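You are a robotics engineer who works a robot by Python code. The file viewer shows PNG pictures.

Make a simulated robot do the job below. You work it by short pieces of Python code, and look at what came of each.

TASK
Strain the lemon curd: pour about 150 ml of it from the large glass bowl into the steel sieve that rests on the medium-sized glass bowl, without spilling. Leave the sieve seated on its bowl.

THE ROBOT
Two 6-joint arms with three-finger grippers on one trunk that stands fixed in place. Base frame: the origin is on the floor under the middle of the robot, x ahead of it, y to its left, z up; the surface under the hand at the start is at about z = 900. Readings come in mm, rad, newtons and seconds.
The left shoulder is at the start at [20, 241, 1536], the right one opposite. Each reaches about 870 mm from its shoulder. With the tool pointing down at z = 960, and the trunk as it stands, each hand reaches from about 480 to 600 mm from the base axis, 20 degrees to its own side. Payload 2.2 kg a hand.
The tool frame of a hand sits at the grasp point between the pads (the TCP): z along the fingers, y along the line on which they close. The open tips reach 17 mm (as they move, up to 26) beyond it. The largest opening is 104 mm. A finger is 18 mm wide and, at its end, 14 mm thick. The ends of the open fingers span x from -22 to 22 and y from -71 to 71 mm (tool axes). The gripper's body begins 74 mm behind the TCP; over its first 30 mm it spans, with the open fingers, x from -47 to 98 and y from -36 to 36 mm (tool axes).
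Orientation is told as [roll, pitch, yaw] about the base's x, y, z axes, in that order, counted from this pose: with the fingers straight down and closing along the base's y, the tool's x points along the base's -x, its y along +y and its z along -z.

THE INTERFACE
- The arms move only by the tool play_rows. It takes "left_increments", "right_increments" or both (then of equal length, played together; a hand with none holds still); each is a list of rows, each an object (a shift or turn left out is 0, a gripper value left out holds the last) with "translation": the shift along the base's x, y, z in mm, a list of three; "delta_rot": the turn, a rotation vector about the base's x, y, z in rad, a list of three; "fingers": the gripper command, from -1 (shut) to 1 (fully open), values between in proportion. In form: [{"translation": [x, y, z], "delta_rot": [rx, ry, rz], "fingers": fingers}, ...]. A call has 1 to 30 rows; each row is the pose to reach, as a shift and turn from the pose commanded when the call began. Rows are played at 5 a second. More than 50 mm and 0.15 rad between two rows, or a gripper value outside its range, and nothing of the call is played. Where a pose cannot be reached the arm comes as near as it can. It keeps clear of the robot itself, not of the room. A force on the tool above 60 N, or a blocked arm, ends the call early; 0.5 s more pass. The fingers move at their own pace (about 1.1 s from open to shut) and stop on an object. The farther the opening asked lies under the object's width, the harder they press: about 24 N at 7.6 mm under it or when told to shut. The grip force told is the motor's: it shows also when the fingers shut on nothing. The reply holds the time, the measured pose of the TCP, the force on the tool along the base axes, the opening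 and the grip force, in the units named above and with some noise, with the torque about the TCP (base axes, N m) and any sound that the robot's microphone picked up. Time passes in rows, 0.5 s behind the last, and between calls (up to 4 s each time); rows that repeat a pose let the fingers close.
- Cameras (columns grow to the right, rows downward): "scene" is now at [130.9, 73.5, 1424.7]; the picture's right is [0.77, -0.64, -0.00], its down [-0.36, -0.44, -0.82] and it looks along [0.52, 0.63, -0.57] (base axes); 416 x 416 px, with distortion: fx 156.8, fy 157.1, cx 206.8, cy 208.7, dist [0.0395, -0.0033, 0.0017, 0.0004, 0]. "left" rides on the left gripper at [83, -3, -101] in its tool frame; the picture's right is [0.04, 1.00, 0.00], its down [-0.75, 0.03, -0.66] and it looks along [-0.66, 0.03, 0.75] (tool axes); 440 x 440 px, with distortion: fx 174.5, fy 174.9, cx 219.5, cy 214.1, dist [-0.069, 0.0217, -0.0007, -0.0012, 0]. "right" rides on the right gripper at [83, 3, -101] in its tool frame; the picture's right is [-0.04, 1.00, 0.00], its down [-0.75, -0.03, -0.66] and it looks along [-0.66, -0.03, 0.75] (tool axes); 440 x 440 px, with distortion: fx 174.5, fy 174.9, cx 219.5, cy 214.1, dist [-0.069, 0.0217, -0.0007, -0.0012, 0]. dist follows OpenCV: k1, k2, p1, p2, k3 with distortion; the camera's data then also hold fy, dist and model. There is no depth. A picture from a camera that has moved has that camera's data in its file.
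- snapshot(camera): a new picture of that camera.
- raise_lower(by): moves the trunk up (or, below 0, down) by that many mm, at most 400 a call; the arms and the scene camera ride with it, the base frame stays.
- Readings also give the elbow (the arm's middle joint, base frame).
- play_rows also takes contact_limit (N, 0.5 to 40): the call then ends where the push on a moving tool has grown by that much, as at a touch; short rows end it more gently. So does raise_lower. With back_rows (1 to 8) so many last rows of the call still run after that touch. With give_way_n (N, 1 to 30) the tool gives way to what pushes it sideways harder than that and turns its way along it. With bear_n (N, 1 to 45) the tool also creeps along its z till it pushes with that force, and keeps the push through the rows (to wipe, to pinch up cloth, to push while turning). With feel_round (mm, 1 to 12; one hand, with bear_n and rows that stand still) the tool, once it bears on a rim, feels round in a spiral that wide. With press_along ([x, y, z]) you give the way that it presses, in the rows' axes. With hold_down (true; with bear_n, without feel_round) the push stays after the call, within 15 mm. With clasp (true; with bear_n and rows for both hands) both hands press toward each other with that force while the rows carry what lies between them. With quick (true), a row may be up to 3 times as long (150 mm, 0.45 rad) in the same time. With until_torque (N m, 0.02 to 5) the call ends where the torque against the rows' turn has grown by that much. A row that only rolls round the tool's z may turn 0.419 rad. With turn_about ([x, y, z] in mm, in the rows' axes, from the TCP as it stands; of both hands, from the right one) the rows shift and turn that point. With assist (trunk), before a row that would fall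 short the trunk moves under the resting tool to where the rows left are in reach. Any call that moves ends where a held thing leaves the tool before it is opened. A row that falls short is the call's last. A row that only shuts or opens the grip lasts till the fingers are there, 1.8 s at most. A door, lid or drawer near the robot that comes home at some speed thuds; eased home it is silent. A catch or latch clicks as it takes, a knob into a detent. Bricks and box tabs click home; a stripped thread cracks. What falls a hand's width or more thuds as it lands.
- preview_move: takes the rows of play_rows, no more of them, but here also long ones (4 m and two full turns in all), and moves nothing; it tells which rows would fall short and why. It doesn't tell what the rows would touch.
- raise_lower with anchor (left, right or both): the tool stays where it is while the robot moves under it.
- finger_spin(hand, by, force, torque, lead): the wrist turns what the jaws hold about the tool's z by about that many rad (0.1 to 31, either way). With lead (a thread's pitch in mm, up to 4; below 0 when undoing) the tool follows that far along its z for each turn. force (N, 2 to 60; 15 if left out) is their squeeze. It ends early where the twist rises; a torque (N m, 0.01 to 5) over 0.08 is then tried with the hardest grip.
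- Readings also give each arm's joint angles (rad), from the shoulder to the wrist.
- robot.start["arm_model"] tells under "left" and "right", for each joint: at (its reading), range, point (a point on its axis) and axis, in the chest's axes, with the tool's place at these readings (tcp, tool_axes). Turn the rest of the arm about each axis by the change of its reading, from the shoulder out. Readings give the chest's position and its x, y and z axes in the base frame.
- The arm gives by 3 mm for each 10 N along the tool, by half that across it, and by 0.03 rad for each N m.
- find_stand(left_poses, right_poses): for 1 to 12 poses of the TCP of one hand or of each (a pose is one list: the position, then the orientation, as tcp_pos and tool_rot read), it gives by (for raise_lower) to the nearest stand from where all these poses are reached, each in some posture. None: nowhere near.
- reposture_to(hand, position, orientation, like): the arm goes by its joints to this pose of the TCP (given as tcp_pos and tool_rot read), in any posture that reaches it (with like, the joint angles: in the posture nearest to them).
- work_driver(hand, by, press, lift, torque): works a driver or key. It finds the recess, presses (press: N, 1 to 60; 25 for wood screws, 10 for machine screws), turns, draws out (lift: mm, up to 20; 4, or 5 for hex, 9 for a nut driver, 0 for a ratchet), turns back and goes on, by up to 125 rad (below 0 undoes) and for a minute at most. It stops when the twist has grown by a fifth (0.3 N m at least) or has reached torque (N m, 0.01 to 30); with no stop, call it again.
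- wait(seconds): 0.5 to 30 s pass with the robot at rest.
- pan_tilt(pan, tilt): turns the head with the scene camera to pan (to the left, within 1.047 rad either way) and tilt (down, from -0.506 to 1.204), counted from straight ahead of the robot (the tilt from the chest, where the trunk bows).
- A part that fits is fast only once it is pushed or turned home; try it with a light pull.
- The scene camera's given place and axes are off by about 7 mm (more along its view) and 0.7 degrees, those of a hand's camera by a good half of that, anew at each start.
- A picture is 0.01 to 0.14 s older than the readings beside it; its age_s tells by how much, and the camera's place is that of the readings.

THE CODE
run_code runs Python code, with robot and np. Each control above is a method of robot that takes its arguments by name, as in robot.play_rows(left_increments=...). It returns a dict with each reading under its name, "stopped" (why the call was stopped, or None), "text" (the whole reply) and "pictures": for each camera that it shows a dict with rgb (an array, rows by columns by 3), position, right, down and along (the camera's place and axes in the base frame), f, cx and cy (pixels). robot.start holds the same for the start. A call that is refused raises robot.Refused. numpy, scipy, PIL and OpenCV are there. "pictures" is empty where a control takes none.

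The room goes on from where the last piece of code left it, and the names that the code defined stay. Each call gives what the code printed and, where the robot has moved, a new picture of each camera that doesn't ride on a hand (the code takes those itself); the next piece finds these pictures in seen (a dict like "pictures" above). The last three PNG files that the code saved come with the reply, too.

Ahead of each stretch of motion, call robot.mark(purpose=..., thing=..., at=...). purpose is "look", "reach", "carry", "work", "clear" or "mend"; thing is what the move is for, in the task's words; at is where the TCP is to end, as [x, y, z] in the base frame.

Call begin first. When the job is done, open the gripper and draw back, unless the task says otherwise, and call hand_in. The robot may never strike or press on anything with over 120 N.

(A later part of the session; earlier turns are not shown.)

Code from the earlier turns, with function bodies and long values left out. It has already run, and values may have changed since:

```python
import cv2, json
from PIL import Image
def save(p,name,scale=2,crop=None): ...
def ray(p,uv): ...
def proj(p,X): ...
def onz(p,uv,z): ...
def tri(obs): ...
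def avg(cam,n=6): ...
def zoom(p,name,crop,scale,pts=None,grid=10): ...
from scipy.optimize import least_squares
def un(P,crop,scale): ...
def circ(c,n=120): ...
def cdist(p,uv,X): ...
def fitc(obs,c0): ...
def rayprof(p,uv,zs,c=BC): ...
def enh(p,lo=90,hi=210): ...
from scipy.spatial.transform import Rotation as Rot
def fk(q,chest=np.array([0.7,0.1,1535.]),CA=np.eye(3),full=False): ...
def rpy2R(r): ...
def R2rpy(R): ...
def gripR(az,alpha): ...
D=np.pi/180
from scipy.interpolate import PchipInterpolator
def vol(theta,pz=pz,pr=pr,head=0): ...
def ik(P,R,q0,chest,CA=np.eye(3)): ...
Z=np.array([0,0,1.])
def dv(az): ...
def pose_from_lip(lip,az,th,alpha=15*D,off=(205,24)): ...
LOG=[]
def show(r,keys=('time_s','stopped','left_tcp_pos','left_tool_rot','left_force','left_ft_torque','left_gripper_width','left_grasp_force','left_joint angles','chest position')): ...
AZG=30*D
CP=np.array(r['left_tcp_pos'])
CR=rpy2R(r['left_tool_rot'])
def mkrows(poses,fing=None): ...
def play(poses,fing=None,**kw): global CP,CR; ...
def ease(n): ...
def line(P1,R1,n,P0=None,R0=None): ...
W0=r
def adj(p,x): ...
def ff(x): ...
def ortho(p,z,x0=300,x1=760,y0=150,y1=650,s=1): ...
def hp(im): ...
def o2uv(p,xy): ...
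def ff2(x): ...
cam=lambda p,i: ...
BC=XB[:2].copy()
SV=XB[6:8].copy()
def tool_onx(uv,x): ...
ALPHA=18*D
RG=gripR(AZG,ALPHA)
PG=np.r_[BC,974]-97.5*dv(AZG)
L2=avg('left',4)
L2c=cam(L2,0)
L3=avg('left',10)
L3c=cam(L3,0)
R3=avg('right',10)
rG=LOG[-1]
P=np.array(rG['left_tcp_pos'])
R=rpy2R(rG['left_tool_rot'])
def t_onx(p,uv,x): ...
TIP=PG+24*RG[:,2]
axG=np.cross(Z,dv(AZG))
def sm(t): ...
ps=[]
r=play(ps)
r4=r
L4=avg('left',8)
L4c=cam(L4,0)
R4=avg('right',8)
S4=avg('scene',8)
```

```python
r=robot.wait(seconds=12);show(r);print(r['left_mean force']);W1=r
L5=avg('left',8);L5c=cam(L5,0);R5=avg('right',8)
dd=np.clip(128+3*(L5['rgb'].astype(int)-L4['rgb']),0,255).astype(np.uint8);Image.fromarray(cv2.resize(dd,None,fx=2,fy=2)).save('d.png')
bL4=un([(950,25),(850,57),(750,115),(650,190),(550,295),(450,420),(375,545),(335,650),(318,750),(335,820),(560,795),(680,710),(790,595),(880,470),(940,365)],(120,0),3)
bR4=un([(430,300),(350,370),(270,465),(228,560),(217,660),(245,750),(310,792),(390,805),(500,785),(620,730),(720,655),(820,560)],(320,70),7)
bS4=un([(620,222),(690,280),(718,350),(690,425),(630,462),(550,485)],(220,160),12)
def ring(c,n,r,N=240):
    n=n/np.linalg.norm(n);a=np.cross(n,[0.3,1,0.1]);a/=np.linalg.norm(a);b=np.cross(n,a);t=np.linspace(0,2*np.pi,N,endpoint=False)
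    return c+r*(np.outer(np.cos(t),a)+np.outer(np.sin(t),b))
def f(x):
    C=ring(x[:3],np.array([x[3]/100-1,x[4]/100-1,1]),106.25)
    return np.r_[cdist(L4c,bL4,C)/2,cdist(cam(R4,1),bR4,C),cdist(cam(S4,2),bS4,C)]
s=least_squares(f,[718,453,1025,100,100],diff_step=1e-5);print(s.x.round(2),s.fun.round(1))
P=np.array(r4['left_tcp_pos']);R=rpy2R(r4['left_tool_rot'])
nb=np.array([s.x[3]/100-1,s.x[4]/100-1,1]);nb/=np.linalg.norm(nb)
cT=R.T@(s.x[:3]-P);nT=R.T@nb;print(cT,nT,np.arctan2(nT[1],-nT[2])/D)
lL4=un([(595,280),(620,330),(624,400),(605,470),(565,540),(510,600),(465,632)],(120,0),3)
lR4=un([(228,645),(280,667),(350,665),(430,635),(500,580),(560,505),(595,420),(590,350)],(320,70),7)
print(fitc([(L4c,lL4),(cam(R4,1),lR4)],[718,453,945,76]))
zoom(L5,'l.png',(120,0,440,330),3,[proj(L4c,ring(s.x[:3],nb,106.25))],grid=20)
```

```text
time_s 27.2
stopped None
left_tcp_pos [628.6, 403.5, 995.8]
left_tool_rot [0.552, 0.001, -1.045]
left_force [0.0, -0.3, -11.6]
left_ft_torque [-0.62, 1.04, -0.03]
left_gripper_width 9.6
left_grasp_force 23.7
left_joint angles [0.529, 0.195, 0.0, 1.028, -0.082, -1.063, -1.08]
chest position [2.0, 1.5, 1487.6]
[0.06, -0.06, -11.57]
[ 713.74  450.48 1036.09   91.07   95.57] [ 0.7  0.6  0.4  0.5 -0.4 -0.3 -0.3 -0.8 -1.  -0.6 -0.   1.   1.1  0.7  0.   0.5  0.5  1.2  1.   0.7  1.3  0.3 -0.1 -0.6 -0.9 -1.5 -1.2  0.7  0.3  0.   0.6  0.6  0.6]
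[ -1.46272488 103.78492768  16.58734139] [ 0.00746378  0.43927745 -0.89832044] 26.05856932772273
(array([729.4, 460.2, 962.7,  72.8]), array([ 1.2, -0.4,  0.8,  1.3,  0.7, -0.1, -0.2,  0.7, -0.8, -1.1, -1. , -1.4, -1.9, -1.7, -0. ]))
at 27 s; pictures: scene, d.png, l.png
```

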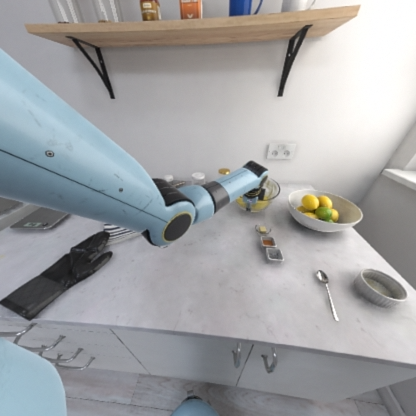

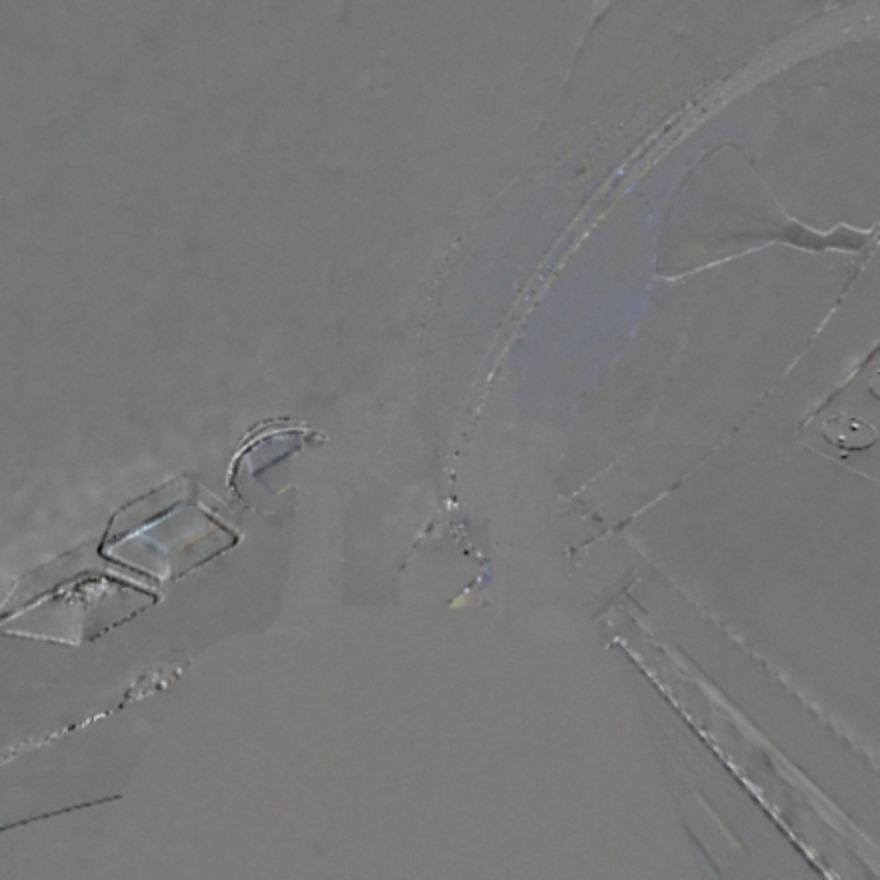

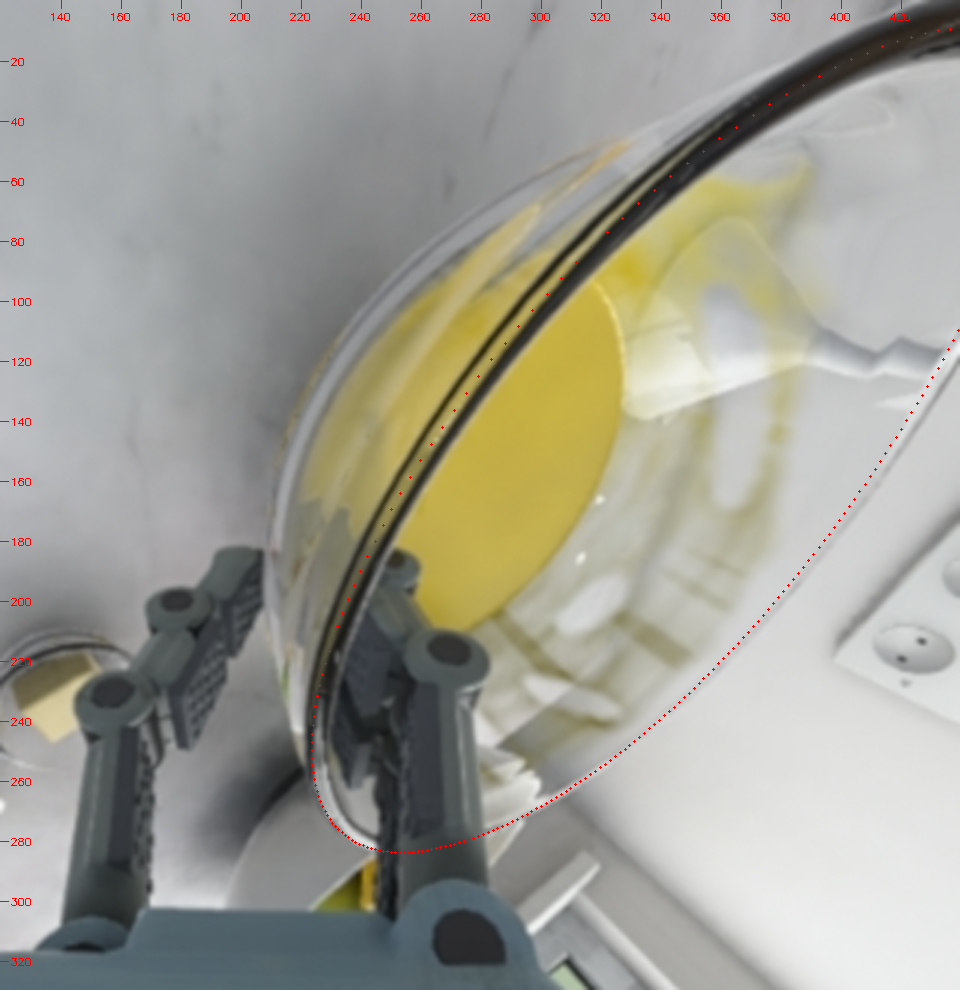

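```python
pz=np.array([4.5,12,23,36,48,60,72,84,103.]);pr=np.array([58,66,75.5,82,87,91.5,95.5,99,104.])
f_=PchipInterpolator(pz,pr);zz=np.linspace(4.5,23,100);print('V0',np.mean(np.pi*f_(zz)**2)*18.5/1000)
print([(t,round(vol(t*D,pz,pr)),round(vol(t*D,pz,pr,head=3))) for t in range(42,70,2)])
AL=np.arctan2(nT[1],-nT[2]);uT=np.array([0,np.cos(AL),np.sin(AL)]);LIPT=cT+106*uT
def bowlR(az,th): return gripR(az,AL-th)
def from_lip(lip,az,th): R=bowlR(az,th);return lip-R@LIPT,R
def from_c(c,az,th): R=bowlR(az,th);return c-R@cT,R
oz=np.array([0,12,24,36,48,60,72,84,103.]);orr=np.array([61,71,80,86,91,96,100,104,108.5])
OUT=np.vstack([ring(cT+(z-102)*nT,nT,r,48) for z,r in zip(oz,orr)])
def clear(P,R):
    X=P+OUT@R.T
    def cyl(c,r,top): 
        h=np.maximum(np.linalg.norm(X[:,:2]-c,axis=1)-r,0);v=np.maximum(X[:,2]-top,0);return np.hypot(h,v).min()
    return dict(sieve=round(min([cyl(SV,128,1003)]+[cyl(SV+(np.array([232,420])-SV)*k,30,1003) for k in np.linspace(.3,1,10)])),fruit=round(cyl([870,215],155,1005)),funnel=round(cyl([883,600],55,1040)),low=round(X[:,2].min()))
AZP=85*D
def lipz(th,gap=16):
    P,R=from_lip(np.zeros(3),AZP,th);return 1003+gap-(P+OUT@R.T)[:,2].min()
def pourpose(th): return from_lip(np.r_[SV,lipz(th)]+4*dv(AZP),AZP,th)
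c0=CP+CR@cT;th0=AL-32*D
P1,R1_=pourpose(40*D);c1=P1+R1_@cT;print(c0,c1)
def carry(s):
    h=sm((s-0.08)/0.92);c=c0+(c1-c0)*h;c[2]=c0[2]+(c1[2]-c0[2])*sm(s/0.55)
    return from_c(c,AZG+(AZP-AZG)*h,th0+(40*D-th0)*sm((s-0.1)/0.9))
ps=[carry(i/28) for i in range(1,29)]
q=np.array(W1['left_joint angles']);ch=np.array(W1['chest position'])
for P,R in ps[::2]+[pourpose(t*D) for t in (40,46,52,58,64,70)]:
    q,e=ik(P,R,q,ch);print(P.round(),q.round(2),round(e,1),clear(P,R),fk(q,ch,full=True)[2][3].round())
print(robot.preview_move(left_increments=mkrows(ps+[pourpose(55*D),pourpose(66*D)]))['text'])
```

```text
V0 265.716594031299
[(42, 380, 438), (44, 330, 385), (46, 284, 336), (48, 243, 291), (50, 206, 251), (52, 172, 214), (54, 142, 181), (56, 115, 151), (58, 91, 124), (60, 69, 99), (62, 50, 78), (64, 34, 59), (66, 21, 42), (68, 12, 29)]
[ 713.40186013  448.54561894 1038.45856715] [ 401.82525209  554.34043888 1136.32191829]
[629. 401. 999.] [ 0.53  0.19  0.    1.02 -0.08 -1.06 -1.08] 0.0 {'sieve': 123, 'fruit': 26, 'funnel': 66, 'low': 932} [ 217.  309. 1212.]
[ 628.  401. 1007.] [ 0.52  0.2   0.    1.06 -0.08 -1.09 -1.08] 0.0 {'sieve': 125, 'fruit': 30, 'funnel': 68, 'low': 940} [ 216.  310. 1211.]
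[ 620.  402. 1023.] [ 0.5   0.21  0.    1.14 -0.08 -1.18 -1.06] 0.0 {'sieve': 120, 'fruit': 42, 'funnel': 74, 'low': 956} [ 210.  312. 1208.]
[ 603.  403. 1046.] [ 0.48  0.22  0.    1.26 -0.06 -1.32 -1.02] 0.0 {'sieve': 109, 'fruit': 63, 'funnel': 88, 'low': 976} [ 204.  317. 1205.]
[ 581.  404. 1071.] [ 0.47  0.24  0.    1.37 -0.03 -1.49 -0.96] 0.0 {'sieve': 92, 'fruit': 91, 'funnel': 109, 'low': 996} [ 200.  325. 1205.]
[ 556.  405. 1096.] [ 0.47  0.28  0.    1.47  0.02 -1.67 -0.88] 0.0 {'sieve': 71, 'fruit': 123, 'funnel': 134, 'low': 1010} [ 197.  336. 1207.]
[ 529.  409. 1118.] [ 0.47  0.33  0.    1.55  0.11 -1.84 -0.77] 0.0 {'sieve': 52, 'fruit': 157, 'funnel': 163, 'low': 1018} [ 195.  353. 1211.]
[ 502.  413. 1134.] [ 0.46  0.4   0.    1.61  0.24 -1.97 -0.63] 0.0 {'sieve': 33, 'fruit': 191, 'funnel': 192, 'low': 1021} [ 189.  375. 1218.]
[ 476.  420. 1144.] [ 0.42  0.5   0.    1.66  0.45 -2.01 -0.45] 6.4 {'sieve': 20, 'fruit': 223, 'funnel': 221, 'low': 1019} [ 171.  407. 1225.]
[ 452.  428. 1154.] [ 0.37  0.62  0.    1.7   0.69 -2.01 -0.26] 9.5 {'sieve': 15, 'fruit': 254, 'funnel': 251, 'low': 1018} [ 150.  443. 1239.]
[ 431.  437. 1162.] [ 0.34  0.73  0.    1.72  0.88 -2.01 -0.1 ] 4.6 {'sieve': 14, 'fruit': 283, 'funnel': 278, 'low': 1017} [ 135.  470. 1256.]
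[ 413.  446. 1169.] [ 0.3   0.82  0.    1.73  1.04 -1.98  0.01] 0.0 {'sieve': 15, 'fruit': 306, 'funnel': 302, 'low': 1018} [ 119.  493. 1273.]
[ 400.  453. 1174.] [ 0.24  0.92  0.    1.74  1.18 -1.9   0.09] 0.0 {'sieve': 15, 'fruit': 323, 'funnel': 320, 'low': 1018} [ 100.  515. 1293.]
[ 393.  458. 1177.] [ 0.2   0.98  0.    1.74  1.27 -1.84  0.13] 0.0 {'sieve': 16, 'fruit': 333, 'funnel': 330, 'low': 1019} [  89.  528. 1307.]
[ 392.  458. 1177.] [ 0.19  0.99  0.    1.74  1.28 -1.83  0.13] 0.0 {'sieve': 16, 'fruit': 334, 'funnel': 331, 'low': 1019} [  87.  529. 1309.]
[ 393.  470. 1185.] [ 0.21  1.03  0.    1.65  1.41 -1.81  0.07] 0.0 {'sieve': 16, 'fruit': 336, 'funnel': 329, 'low': 1019} [  87.  537. 1322.]
[ 394.  485. 1191.] [ 0.23  1.05  0.    1.53  1.51 -1.82 -0.01] 0.0 {'sieve': 16, 'fruit': 339, 'funnel': 327, 'low': 1019} [  91.  540. 1329.]
[ 396.  500. 1197.] [ 0.28  1.05  0.    1.4   1.58 -1.86 -0.1 ] 0.0 {'sieve': 16, 'fruit': 343, 'funnel': 325, 'low': 1019} [  99.  539. 1331.]
[ 397.  518. 1202.] [ 0.36  1.02  0.    1.24  1.61 -1.94 -0.19] 0.0 {'sieve': 16, 'fruit': 347, 'funnel': 323, 'low': 1019} [ 113.  535. 1331.]
[ 399.  536. 1207.] [ 0.44  1.    0.    1.07  1.62 -2.01 -0.28] 3.4 {'sieve': 16, 'fruit': 352, 'funnel': 322, 'low': 1019} [ 128.  532. 1334.]
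left hand would fall short: row 17, 18, 19, 20, 21, 22, 23 (row 17: joint 5 at its end (1 is at the shoulder); short by 14.0 mm and 0.07 rad; another posture of the arm reaches the last pose; with assist the robot looks for a place from which the rows are in reach)
at 27 s; pictures: scene
```

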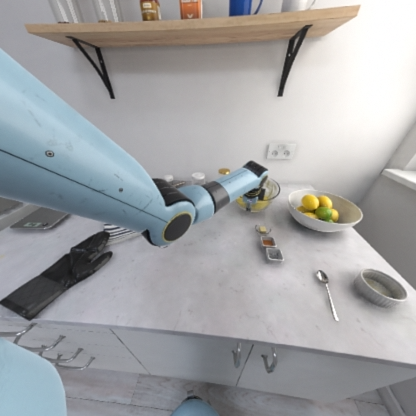

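```python
def mkcarry(c0,th0,azd,thd,th1=40*D,bulge=0,az0=AZG):
    P1,R1_=pourpose(th1);c1=P1+R1_@cT
    def low(az,th): P,R=from_c(np.zeros(3),az,th);return (P+OUT@R.T)[:,2].min()
    l0=c0[2]+low(az0,th0);l1=c1[2]+low(AZP,th1)
    def carry(s):
        h=sm((s-0.08)/0.92);c=c0+(c1-c0)*h+bulge*np.sin(np.pi*h)*np.array([0.32,0.95,0])
        az=az0+(AZP-az0)*sm((s-azd)/(1-azd));th=th0+(th1-th0)*sm((s-thd)/(1-thd))
        c[2]=l0+(l1+8-l0)*sm(s/0.52)-8*sm((s-.6)/.4)-low(az,th)
        return from_c(c,az,th)
    return carry
AZP=90*D
for azd,thd,b in ((.08,.1,0),(.08,.3,0),(.3,.3,0),(.3,.1,0),(.08,.45,0),(.3,.45,0),(.08,.3,40),(.3,.3,40),(.08,.1,40)):
    cf=mkcarry(c0,th0,azd,thd,bulge=b);q=np.array(W1['left_joint angles']);Q=[];E=[]
    for i in range(1,15):
        q,e=ik(*cf(i/14),q,ch);Q.append(q);E.append(e)
    print(azd,thd,b,np.array(Q)[:,5].round(2),round(max(E),1))
```

```text
0.08 0.1 0 [-1.07 -1.13 -1.24 -1.4  -1.59 -1.77 -1.92 -2.01 -2.01 -2.01 -2.01 -1.96 -1.89 -1.86] 13.3
0.08 0.3 0 [-1.07 -1.12 -1.21 -1.31 -1.44 -1.6  -1.77 -1.92 -2.01 -2.01 -2.01 -1.97 -1.89 -1.86] 11.0
0.3 0.3 0 [-1.07 -1.12 -1.2  -1.28 -1.39 -1.53 -1.71 -1.87 -2.   -2.01 -2.01 -1.97 -1.89 -1.86] 7.4
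0.3 0.1 0 [-1.07 -1.12 -1.23 -1.38 -1.55 -1.73 -1.89 -2.   -2.01 -2.01 -2.01 -1.96 -1.89 -1.86] 9.8
0.08 0.45 0 [-1.07 -1.12 -1.21 -1.31 -1.43 -1.53 -1.64 -1.77 -1.94 -2.01 -2.01 -1.99 -1.9  -1.86] 7.2
0.3 0.45 0 [-1.07 -1.12 -1.2  -1.28 -1.37 -1.46 -1.56 -1.71 -1.89 -2.01 -2.01 -1.98 -1.9  -1.86] 4.9
0.08 0.3 40 [-1.07 -1.12 -1.2  -1.29 -1.41 -1.55 -1.71 -1.86 -1.98 -2.01 -2.01 -1.96 -1.89 -1.86] 4.8
0.3 0.3 40 [-1.07 -1.12 -1.19 -1.26 -1.35 -1.48 -1.64 -1.81 -1.94 -2.01 -2.01 -1.96 -1.89 -1.86] 1.6
0.08 0.1 40 [-1.07 -1.12 -1.23 -1.38 -1.55 -1.72 -1.86 -1.96 -2.01 -2.01 -2.01 -1.96 -1.89 -1.86] 6.8
at 27 s; pictures: none, as the robot has not moved
```

```python
def low(az,th): P,R=from_c(np.zeros(3),az,th);return (P+OUT@R.T)[:,2].min()
def mkcarry(c0,th0,azd,thd,ye,th1=40*D,az0=AZG):
    P1,R1_=pourpose(th1);c1=P1+R1_@cT
    l0=c0[2]+low(az0,th0);l1=c1[2]+low(AZP,th1)
    def carry(s):
        c=c0+(c1-c0)*np.array([sm((s-0.08)/0.92),sm((s-0.1)/(ye-0.1)),0])
        c[1]+=25*np.sin(np.pi*sm((s-0.2)/0.8))
        az=az0+(AZP-az0)*sm((s-azd)/(1-azd));th=th0*(1-sm(s/0.4))+th1*sm((s-thd)/(1-thd))
        c[2]=l0+(l1+8-l0)*sm(s/0.5)-8*sm((s-.55)/.4)-low(az,th)
        return from_c(c,az,th)
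    return carry
for azp in (85,80):
  AZP=azp*D
  for azd,thd,ye in ((.3,.3,.7),(.3,.4,.7),(.2,.35,.7)):
    cf=mkcarry(c0,th0,azd,thd,ye);q=np.array(W1['left_joint angles']);Q=[];E=[];C=[]
    for pp in [cf(i/14) for i in range(1,15)]+[pourpose(t*D) for t in (56,62,66)]:
        q,e=ik(*pp,q,ch);Q.append(q);E.append(e);C.append(list(clear(*pp).values()))
    print(azp,azd,thd,ye,np.array(Q)[:,5].round(2),round(max(E),1),np.array(C)[:,0],np.min(C,0))
```

```text
85 0.3 0.3 0.7 [-1.08 -1.15 -1.26 -1.37 -1.47 -1.59 -1.71 -1.82 -1.91 -1.97 -1.97 -1.92 -1.86 -1.83 -1.84 -1.91 -1.97] 0.0 [124 124 114  96  71  47  31  26  23  21  19  17  16  16  16  16  16] [ 16  28  66 936]
85 0.3 0.4 0.7 [-1.08 -1.15 -1.26 -1.37 -1.46 -1.52 -1.62 -1.74 -1.86 -1.94 -1.96 -1.92 -1.86 -1.83 -1.84 -1.91 -1.97] 0.0 [124 124 114  96  71  45  27  26  23  21  19  17  16  16  16  16  16] [ 16  28  66 936]
85 0.2 0.35 0.7 [-1.08 -1.15 -1.26 -1.38 -1.48 -1.59 -1.71 -1.82 -1.92 -1.97 -1.97 -1.92 -1.86 -1.83 -1.84 -1.91 -1.97] 0.0 [124 124 114  96  71  46  29  25  23  21  19  17  16  16  16  16  16] [ 16  28  66 936]
80 0.3 0.3 0.7 [-1.08 -1.15 -1.26 -1.37 -1.47 -1.59 -1.71 -1.81 -1.89 -1.94 -1.94 -1.89 -1.83 -1.8  -1.88 -1.96 -2.01] 2.5 [124 124 114  95  69  45  31  26  23  21  19  17  16  16  16  16  16] [ 16  28  66 936]
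80 0.3 0.4 0.7 [-1.08 -1.15 -1.26 -1.37 -1.46 -1.52 -1.61 -1.72 -1.83 -1.91 -1.93 -1.89 -1.83 -1.8  -1.88 -1.96 -2.01] 2.5 [124 124 114  95  70  43  27  25  23  21  19  17  16  16  16  16  16] [ 16  28  66 936]
80 0.2 0.35 0.7 [-1.08 -1.15 -1.26 -1.38 -1.48 -1.58 -1.7  -1.81 -1.9  -1.95 -1.94 -1.89 -1.83 -1.8  -1.88 -1.96 -2.01] 2.5 [124 124 114  95  69  44  28  25  23  21  19  17  16  16  16  16  16] [ 16  28  66 936]
at 27 s; pictures: none, as the robot has not moved
```

```python
AZP=85*D;cf=mkcarry(c0,th0,.3,.36,.7);ps=[cf(i/30) for i in range(1,31)]
pv=robot.preview_move(left_increments=mkrows(ps))['text'];print(pv)
def views(tag=''):
    global Lk,Sk,Lc,Sc
    Lk=avg('left',6);Sk=avg('scene',6);Lc=cam(Lk,0);Sc=cam(Sk,2);r=LOG[-1]
    P=np.array(r['left_tcp_pos']);R=rpy2R(r['left_tool_rot']);n=R@nT
    print('tilt',round(np.arccos(n[2])/D,1),'lip',(P+R@LIPT).round())
    rim=ring(P+R@cT,n,106.25,90);sv=circ([*SV,999,92.6],60)
    zoom(Lk,'l.png',(120,0,440,330),3,[proj(Lc,rim),proj(Lc,sv)],grid=20)
    zoom(Sk,'s.png',(125,115,255,245),7.5,[proj(Sc,rim),proj(Sc,sv)])
if 'every row' in pv:
    robot.mark(purpose='carry',thing='large glass bowl',at=[float(x) for x in ps[-1][0]])
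    r=play(ps);show(r);views()
```

```text
every row is in reach
time_s 34.1
stopped None
left_tcp_pos [392.7, 458.4, 1178.4]
left_tool_rot [-0.243, -0.008, -0.091]
left_force [0.4, 0.7, -12.1]
left_ft_torque [-0.79, 0.13, -0.01]
left_gripper_width 9.6
left_grasp_force 24.0
left_joint angles [0.197, 0.997, 0.0, 1.744, 1.283, -1.829, 0.127]
chest position [1.1, 2.0, 1487.0]
tilt 40.0 lip [ 411.  635. 1069.]
at 35 s; pictures: scene, l.png, s.png
```

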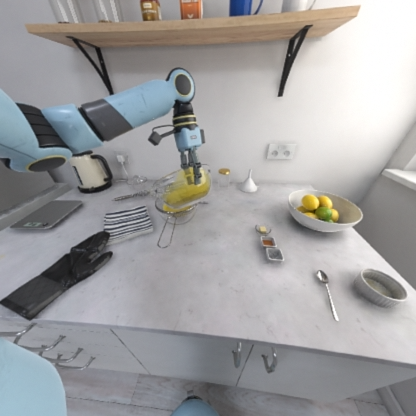

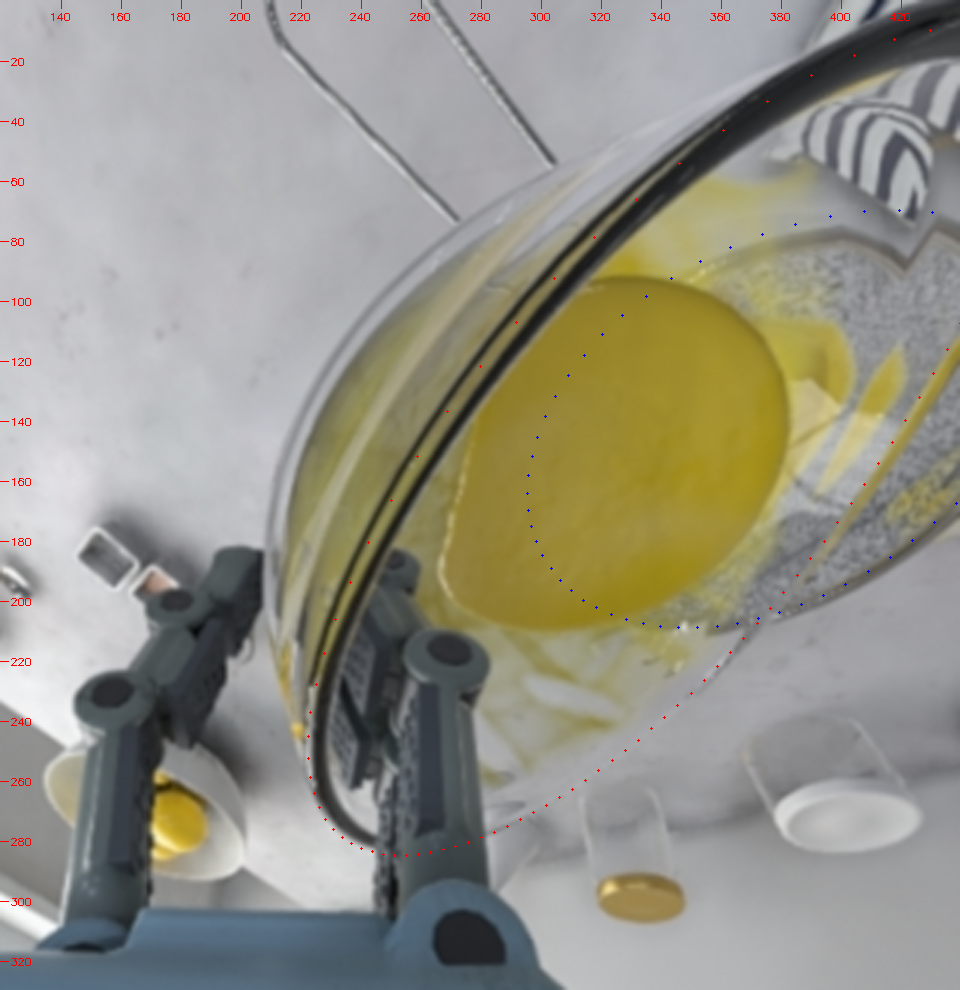

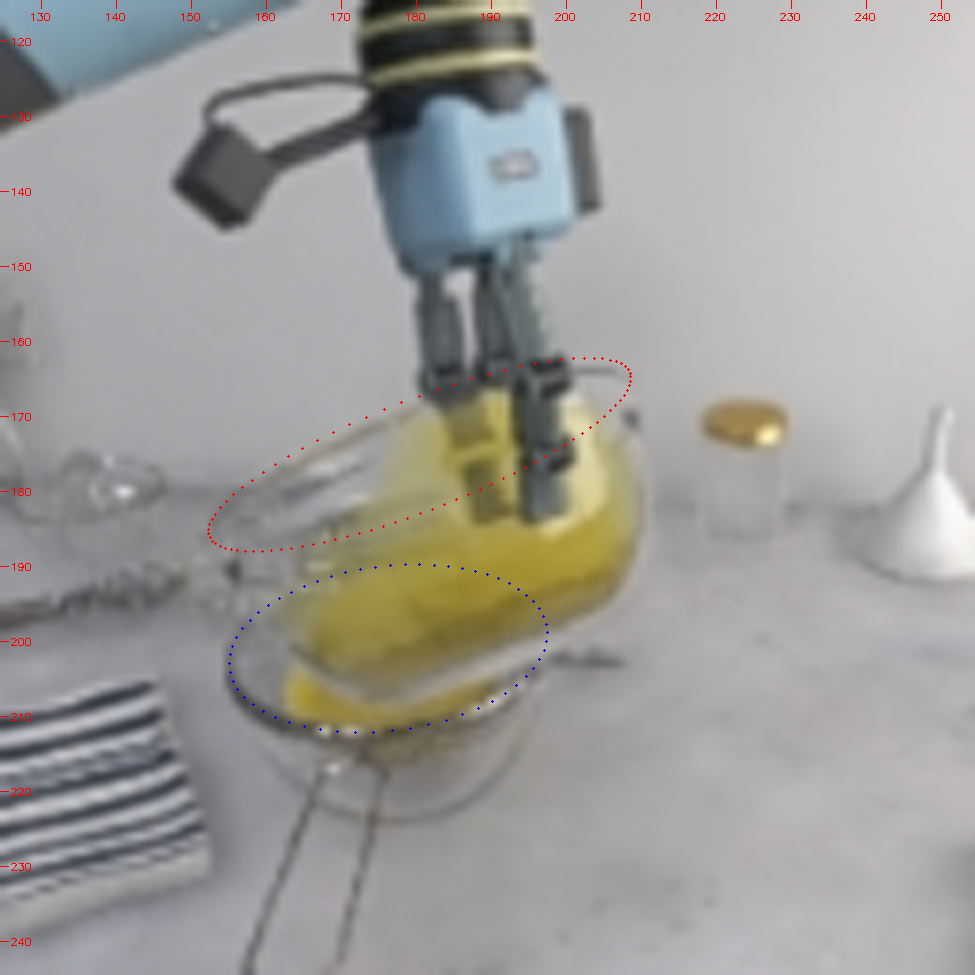

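```python
r=robot.wait(seconds=12);show(r);print(r['left_mean force']);W2=r;views();L6=Lk
def edge(r,lvl,N=200,c=None,n=None):
    P=np.array(r['left_tcp_pos']);R=rpy2R(r['left_tool_rot']);c=P+R@(cT if c is None else c);n=R@(nT if n is None else n)
    u=-Z+n*n[2];u/=np.linalg.norm(u);v=np.cross(n,u);zl=(c+104*u+n)[2]+lvl
    z=np.linspace(pz[0],pz[-1],N);rr_=PchipInterpolator(pz,pr)(z);C=c+np.outer(z-102,n);x=(zl-C[:,2])/u[2];ok=abs(x)<=rr_
    y=np.sqrt(np.maximum(rr_**2-x*x,0));A=C+np.outer(x,u)
    return np.vstack([(A+np.outer(y,v))[ok],(A-np.outer(y,v))[ok][::-1]])
zoom(Lk,'l2.png',(240,60,440,240),5,[proj(Lc,edge(r,l,60)) for l in (-8,-11,-14)])
print([(l,vol(40*D,pz,pr,l)) for l in (-8,-11,-14)])
dd=np.clip(128+2*(L6['rgb'].astype(int)-L5['rgb']),0,255).astype(np.uint8);Image.fromarray(cv2.resize(np.dstack([L6['rgb'][...,1],L5['rgb'][...,1],L5['rgb'][...,1]])[0:330,120:],None,fx=3,fy=3)).save('d.png')
```

```text
time_s 47.5
stopped None
left_tcp_pos [392.6, 458.4, 1178.0]
left_tool_rot [-0.243, -0.001, -0.088]
left_force [-0.1, 0.4, -11.8]
left_ft_torque [-0.82, 0.12, 0.01]
left_gripper_width 9.6
left_grasp_force 23.8
left_joint angles [0.202, 0.991, 0.0, 1.738, 1.279, -1.84, 0.127]
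chest position [0.9, 2.0, 1487.0]
[-0.04, 0.05, -11.56]
tilt 40.0 lip [ 410.  636. 1069.]
[(-8, np.float64(290.5708242419566)), (-11, np.float64(244.04931713882473)), (-14, np.float64(201.8251719009088))]
at 47 s; pictures: scene, s.png, l2.png, d.png
```

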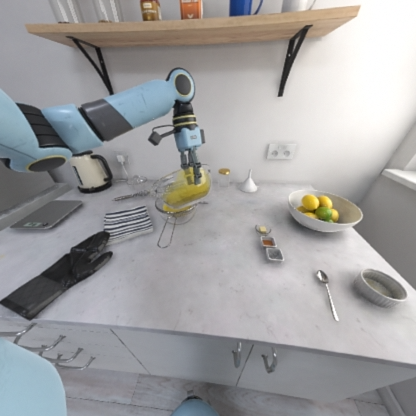

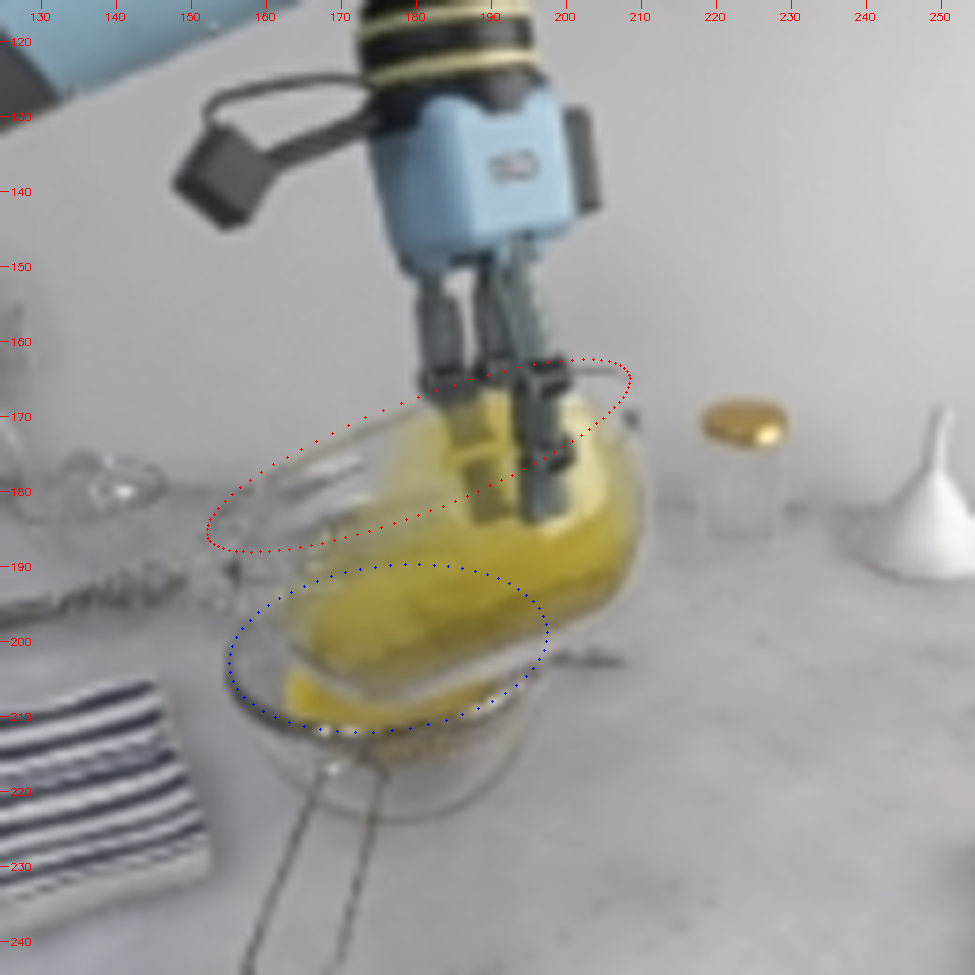

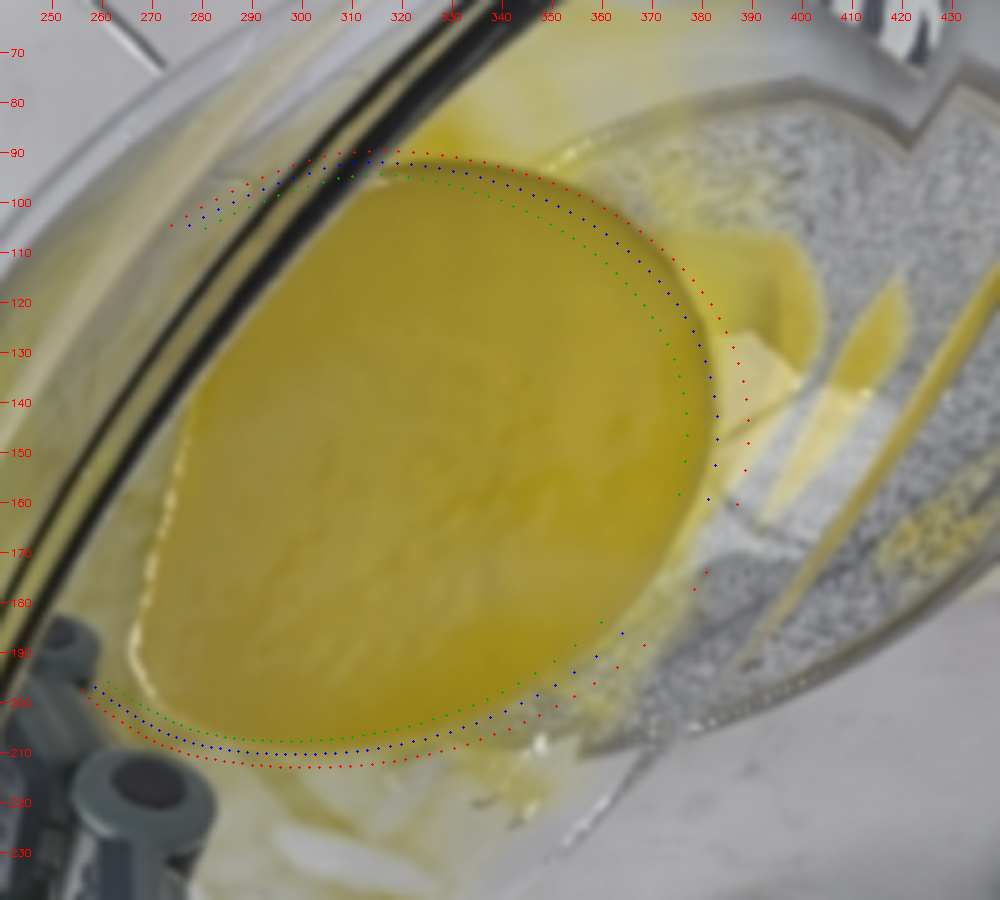

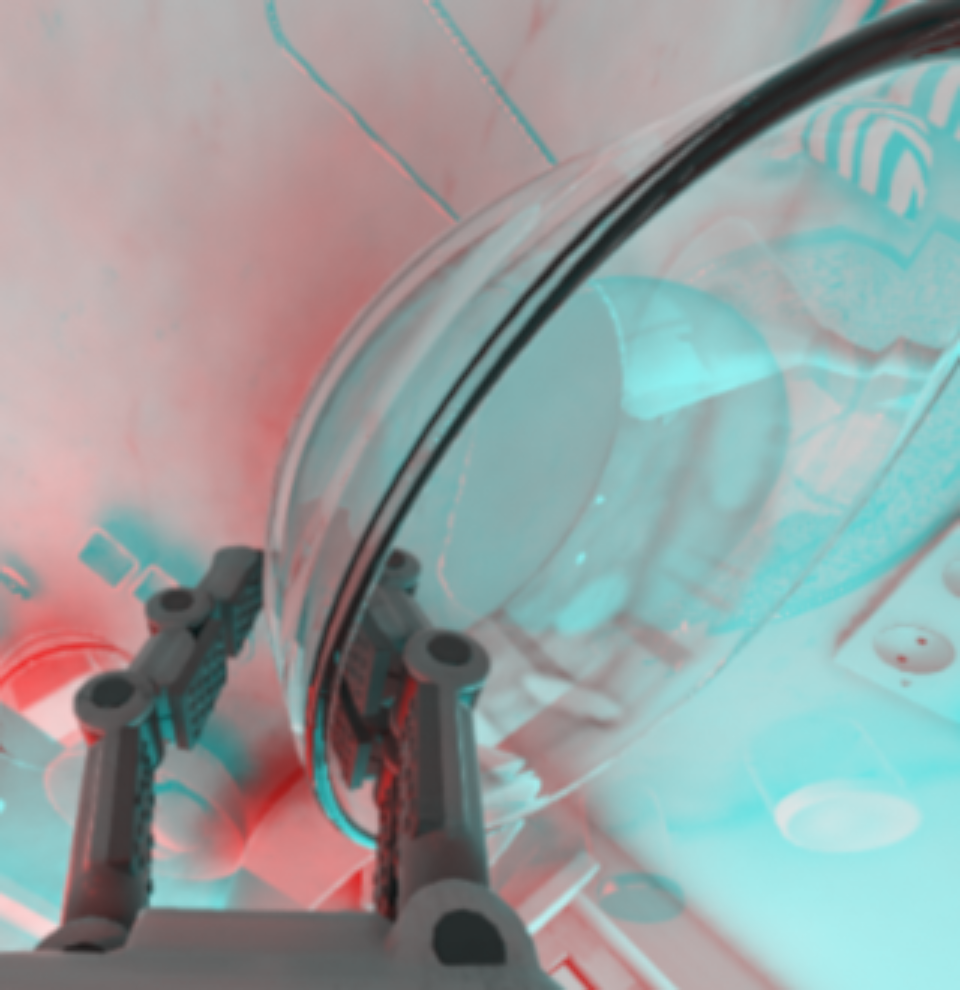

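```python
TH=40.
def tilt(to,n):
    global TH
    ps=[pourpose((TH+(to-TH)*s)*D) for s in ease(n)]
    robot.mark(purpose='work',thing='pour lemon curd into the steel sieve',at=[float(x) for x in ps[-1][0]])
    r=play(ps);TH=to;return r
def weigh(s):
    r=robot.wait(seconds=s);LOG.append(r);print(r['time_s'],r['left_mean force'],'lost N',round(11.565+r['left_mean force'][2],2),r['left_ft_torque']);return 11.565+r['left_mean force'][2]
r=tilt(55,18);show(r);views()
Image.open('l.png').save('l0.png')
w=weigh(2)
if w<1.35:
    w=weigh(3)
views()
```

```text
time_s 52.1
stopped None
left_tcp_pos [394.8, 493.6, 1194.1]
left_tool_rot [-0.501, 0.002, -0.087]
left_force [0.5, 0.1, -12.9]
left_ft_torque [-0.59, 0.03, 0.03]
left_gripper_width 9.6
left_grasp_force 23.7
left_joint angles [0.26, 1.054, 0.0, 1.471, 1.546, -1.84, -0.051]
chest position [0.8, 2.0, 1487.0]
tilt 54.8 lip [ 408.  637. 1043.]
61.3 [-0.01, -0.12, -11.66] lost N -0.1 [-0.55, 0.08, 0.0]
64.6 [0.08, 0.09, -11.59] lost N -0.03 [-0.51, 0.06, -0.05]
tilt 54.9 lip [ 408.  636. 1043.]
at 70 s; pictures: scene, l0.png, l.png, s.png
```

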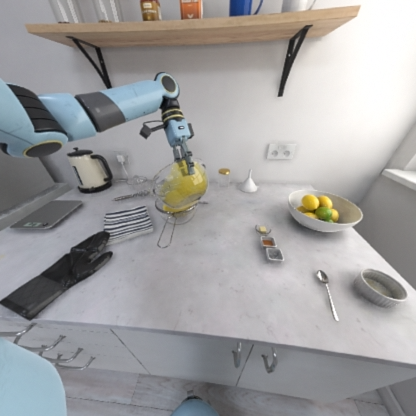

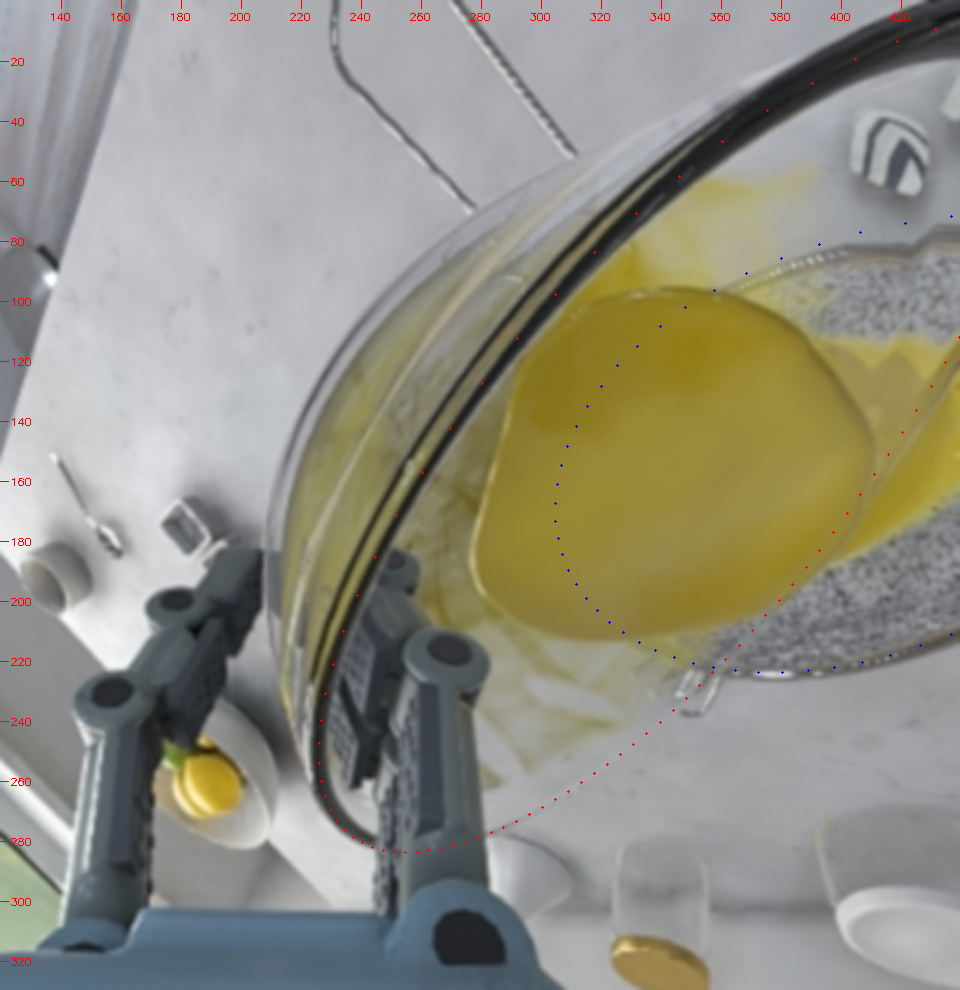

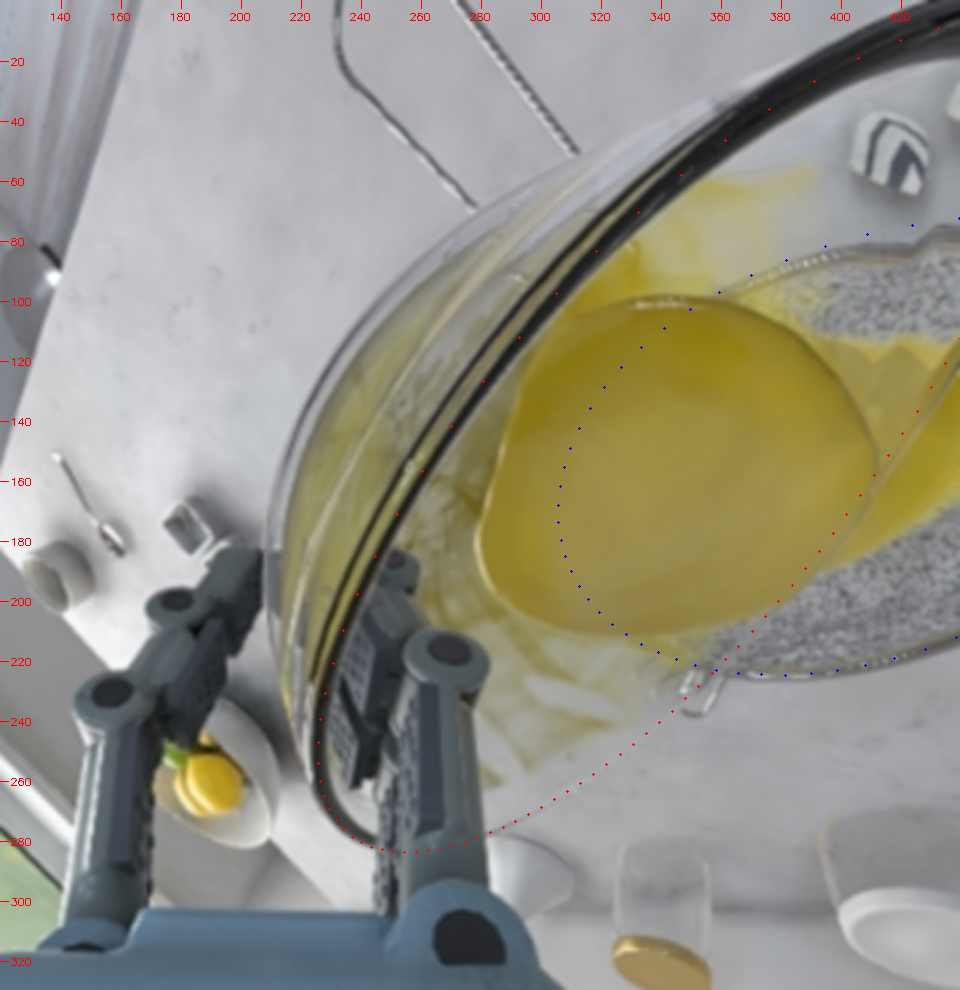

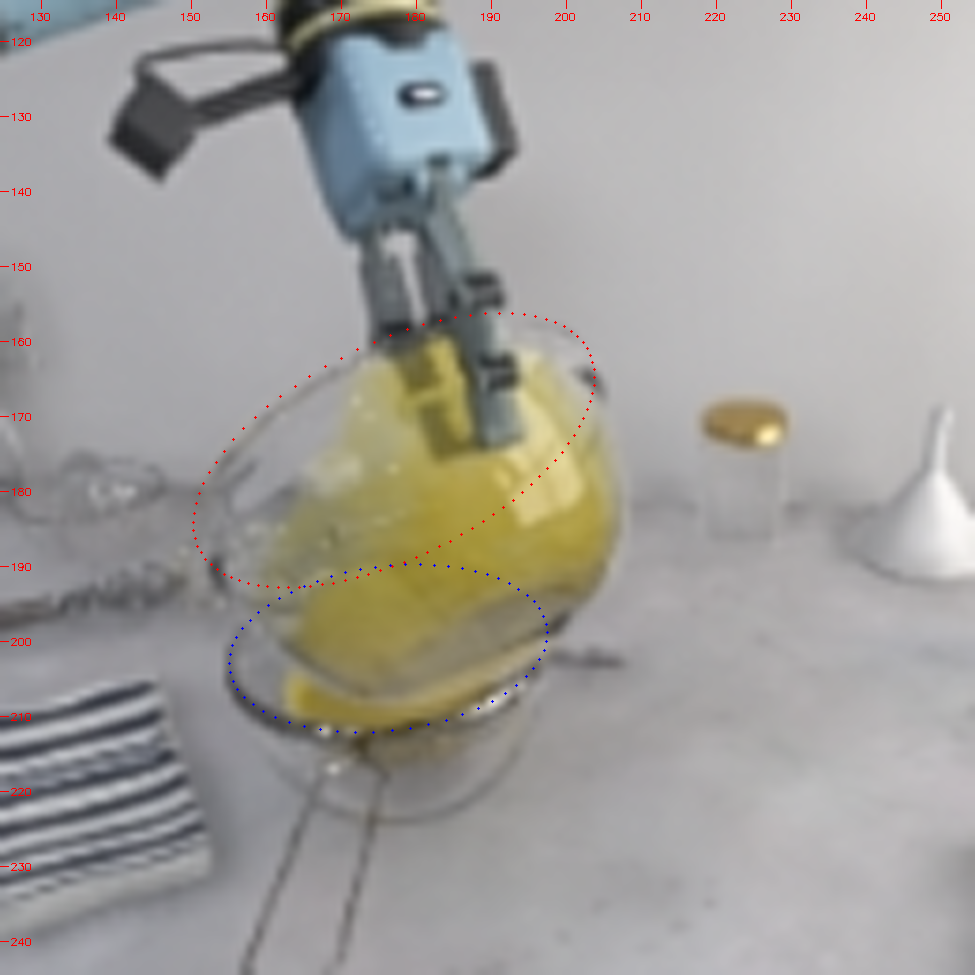

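```python
L7=Lk;r=LOG[-1]
w=weigh(4)
L8=avg('left',1)
zoom(L7,'l1.png',(240,60,440,240),5,[proj(Lc,edge(r,l,60)) for l in (0,4,8)])
zoom(L8,'l2.png',(240,60,440,240),5,[proj(Lc,edge(r,l,60)) for l in (0,4,8)])
print([(l,vol(55*D,pz,pr,l)) for l in (0,4,8)])
zoom(enh(L7,60,220),'l3.png',(360,110,440,220),9)
```

```text
78.9 [0.09, 0.21, -11.42] lost N 0.14 [-0.52, 0.02, -0.03]
[(0, np.float64(128.23994029681063)), (4, np.float64(178.548527199388)), (8, np.float64(234.76587763421261))]
at 80 s; pictures: scene, l1.png, l2.png, l3.png
```

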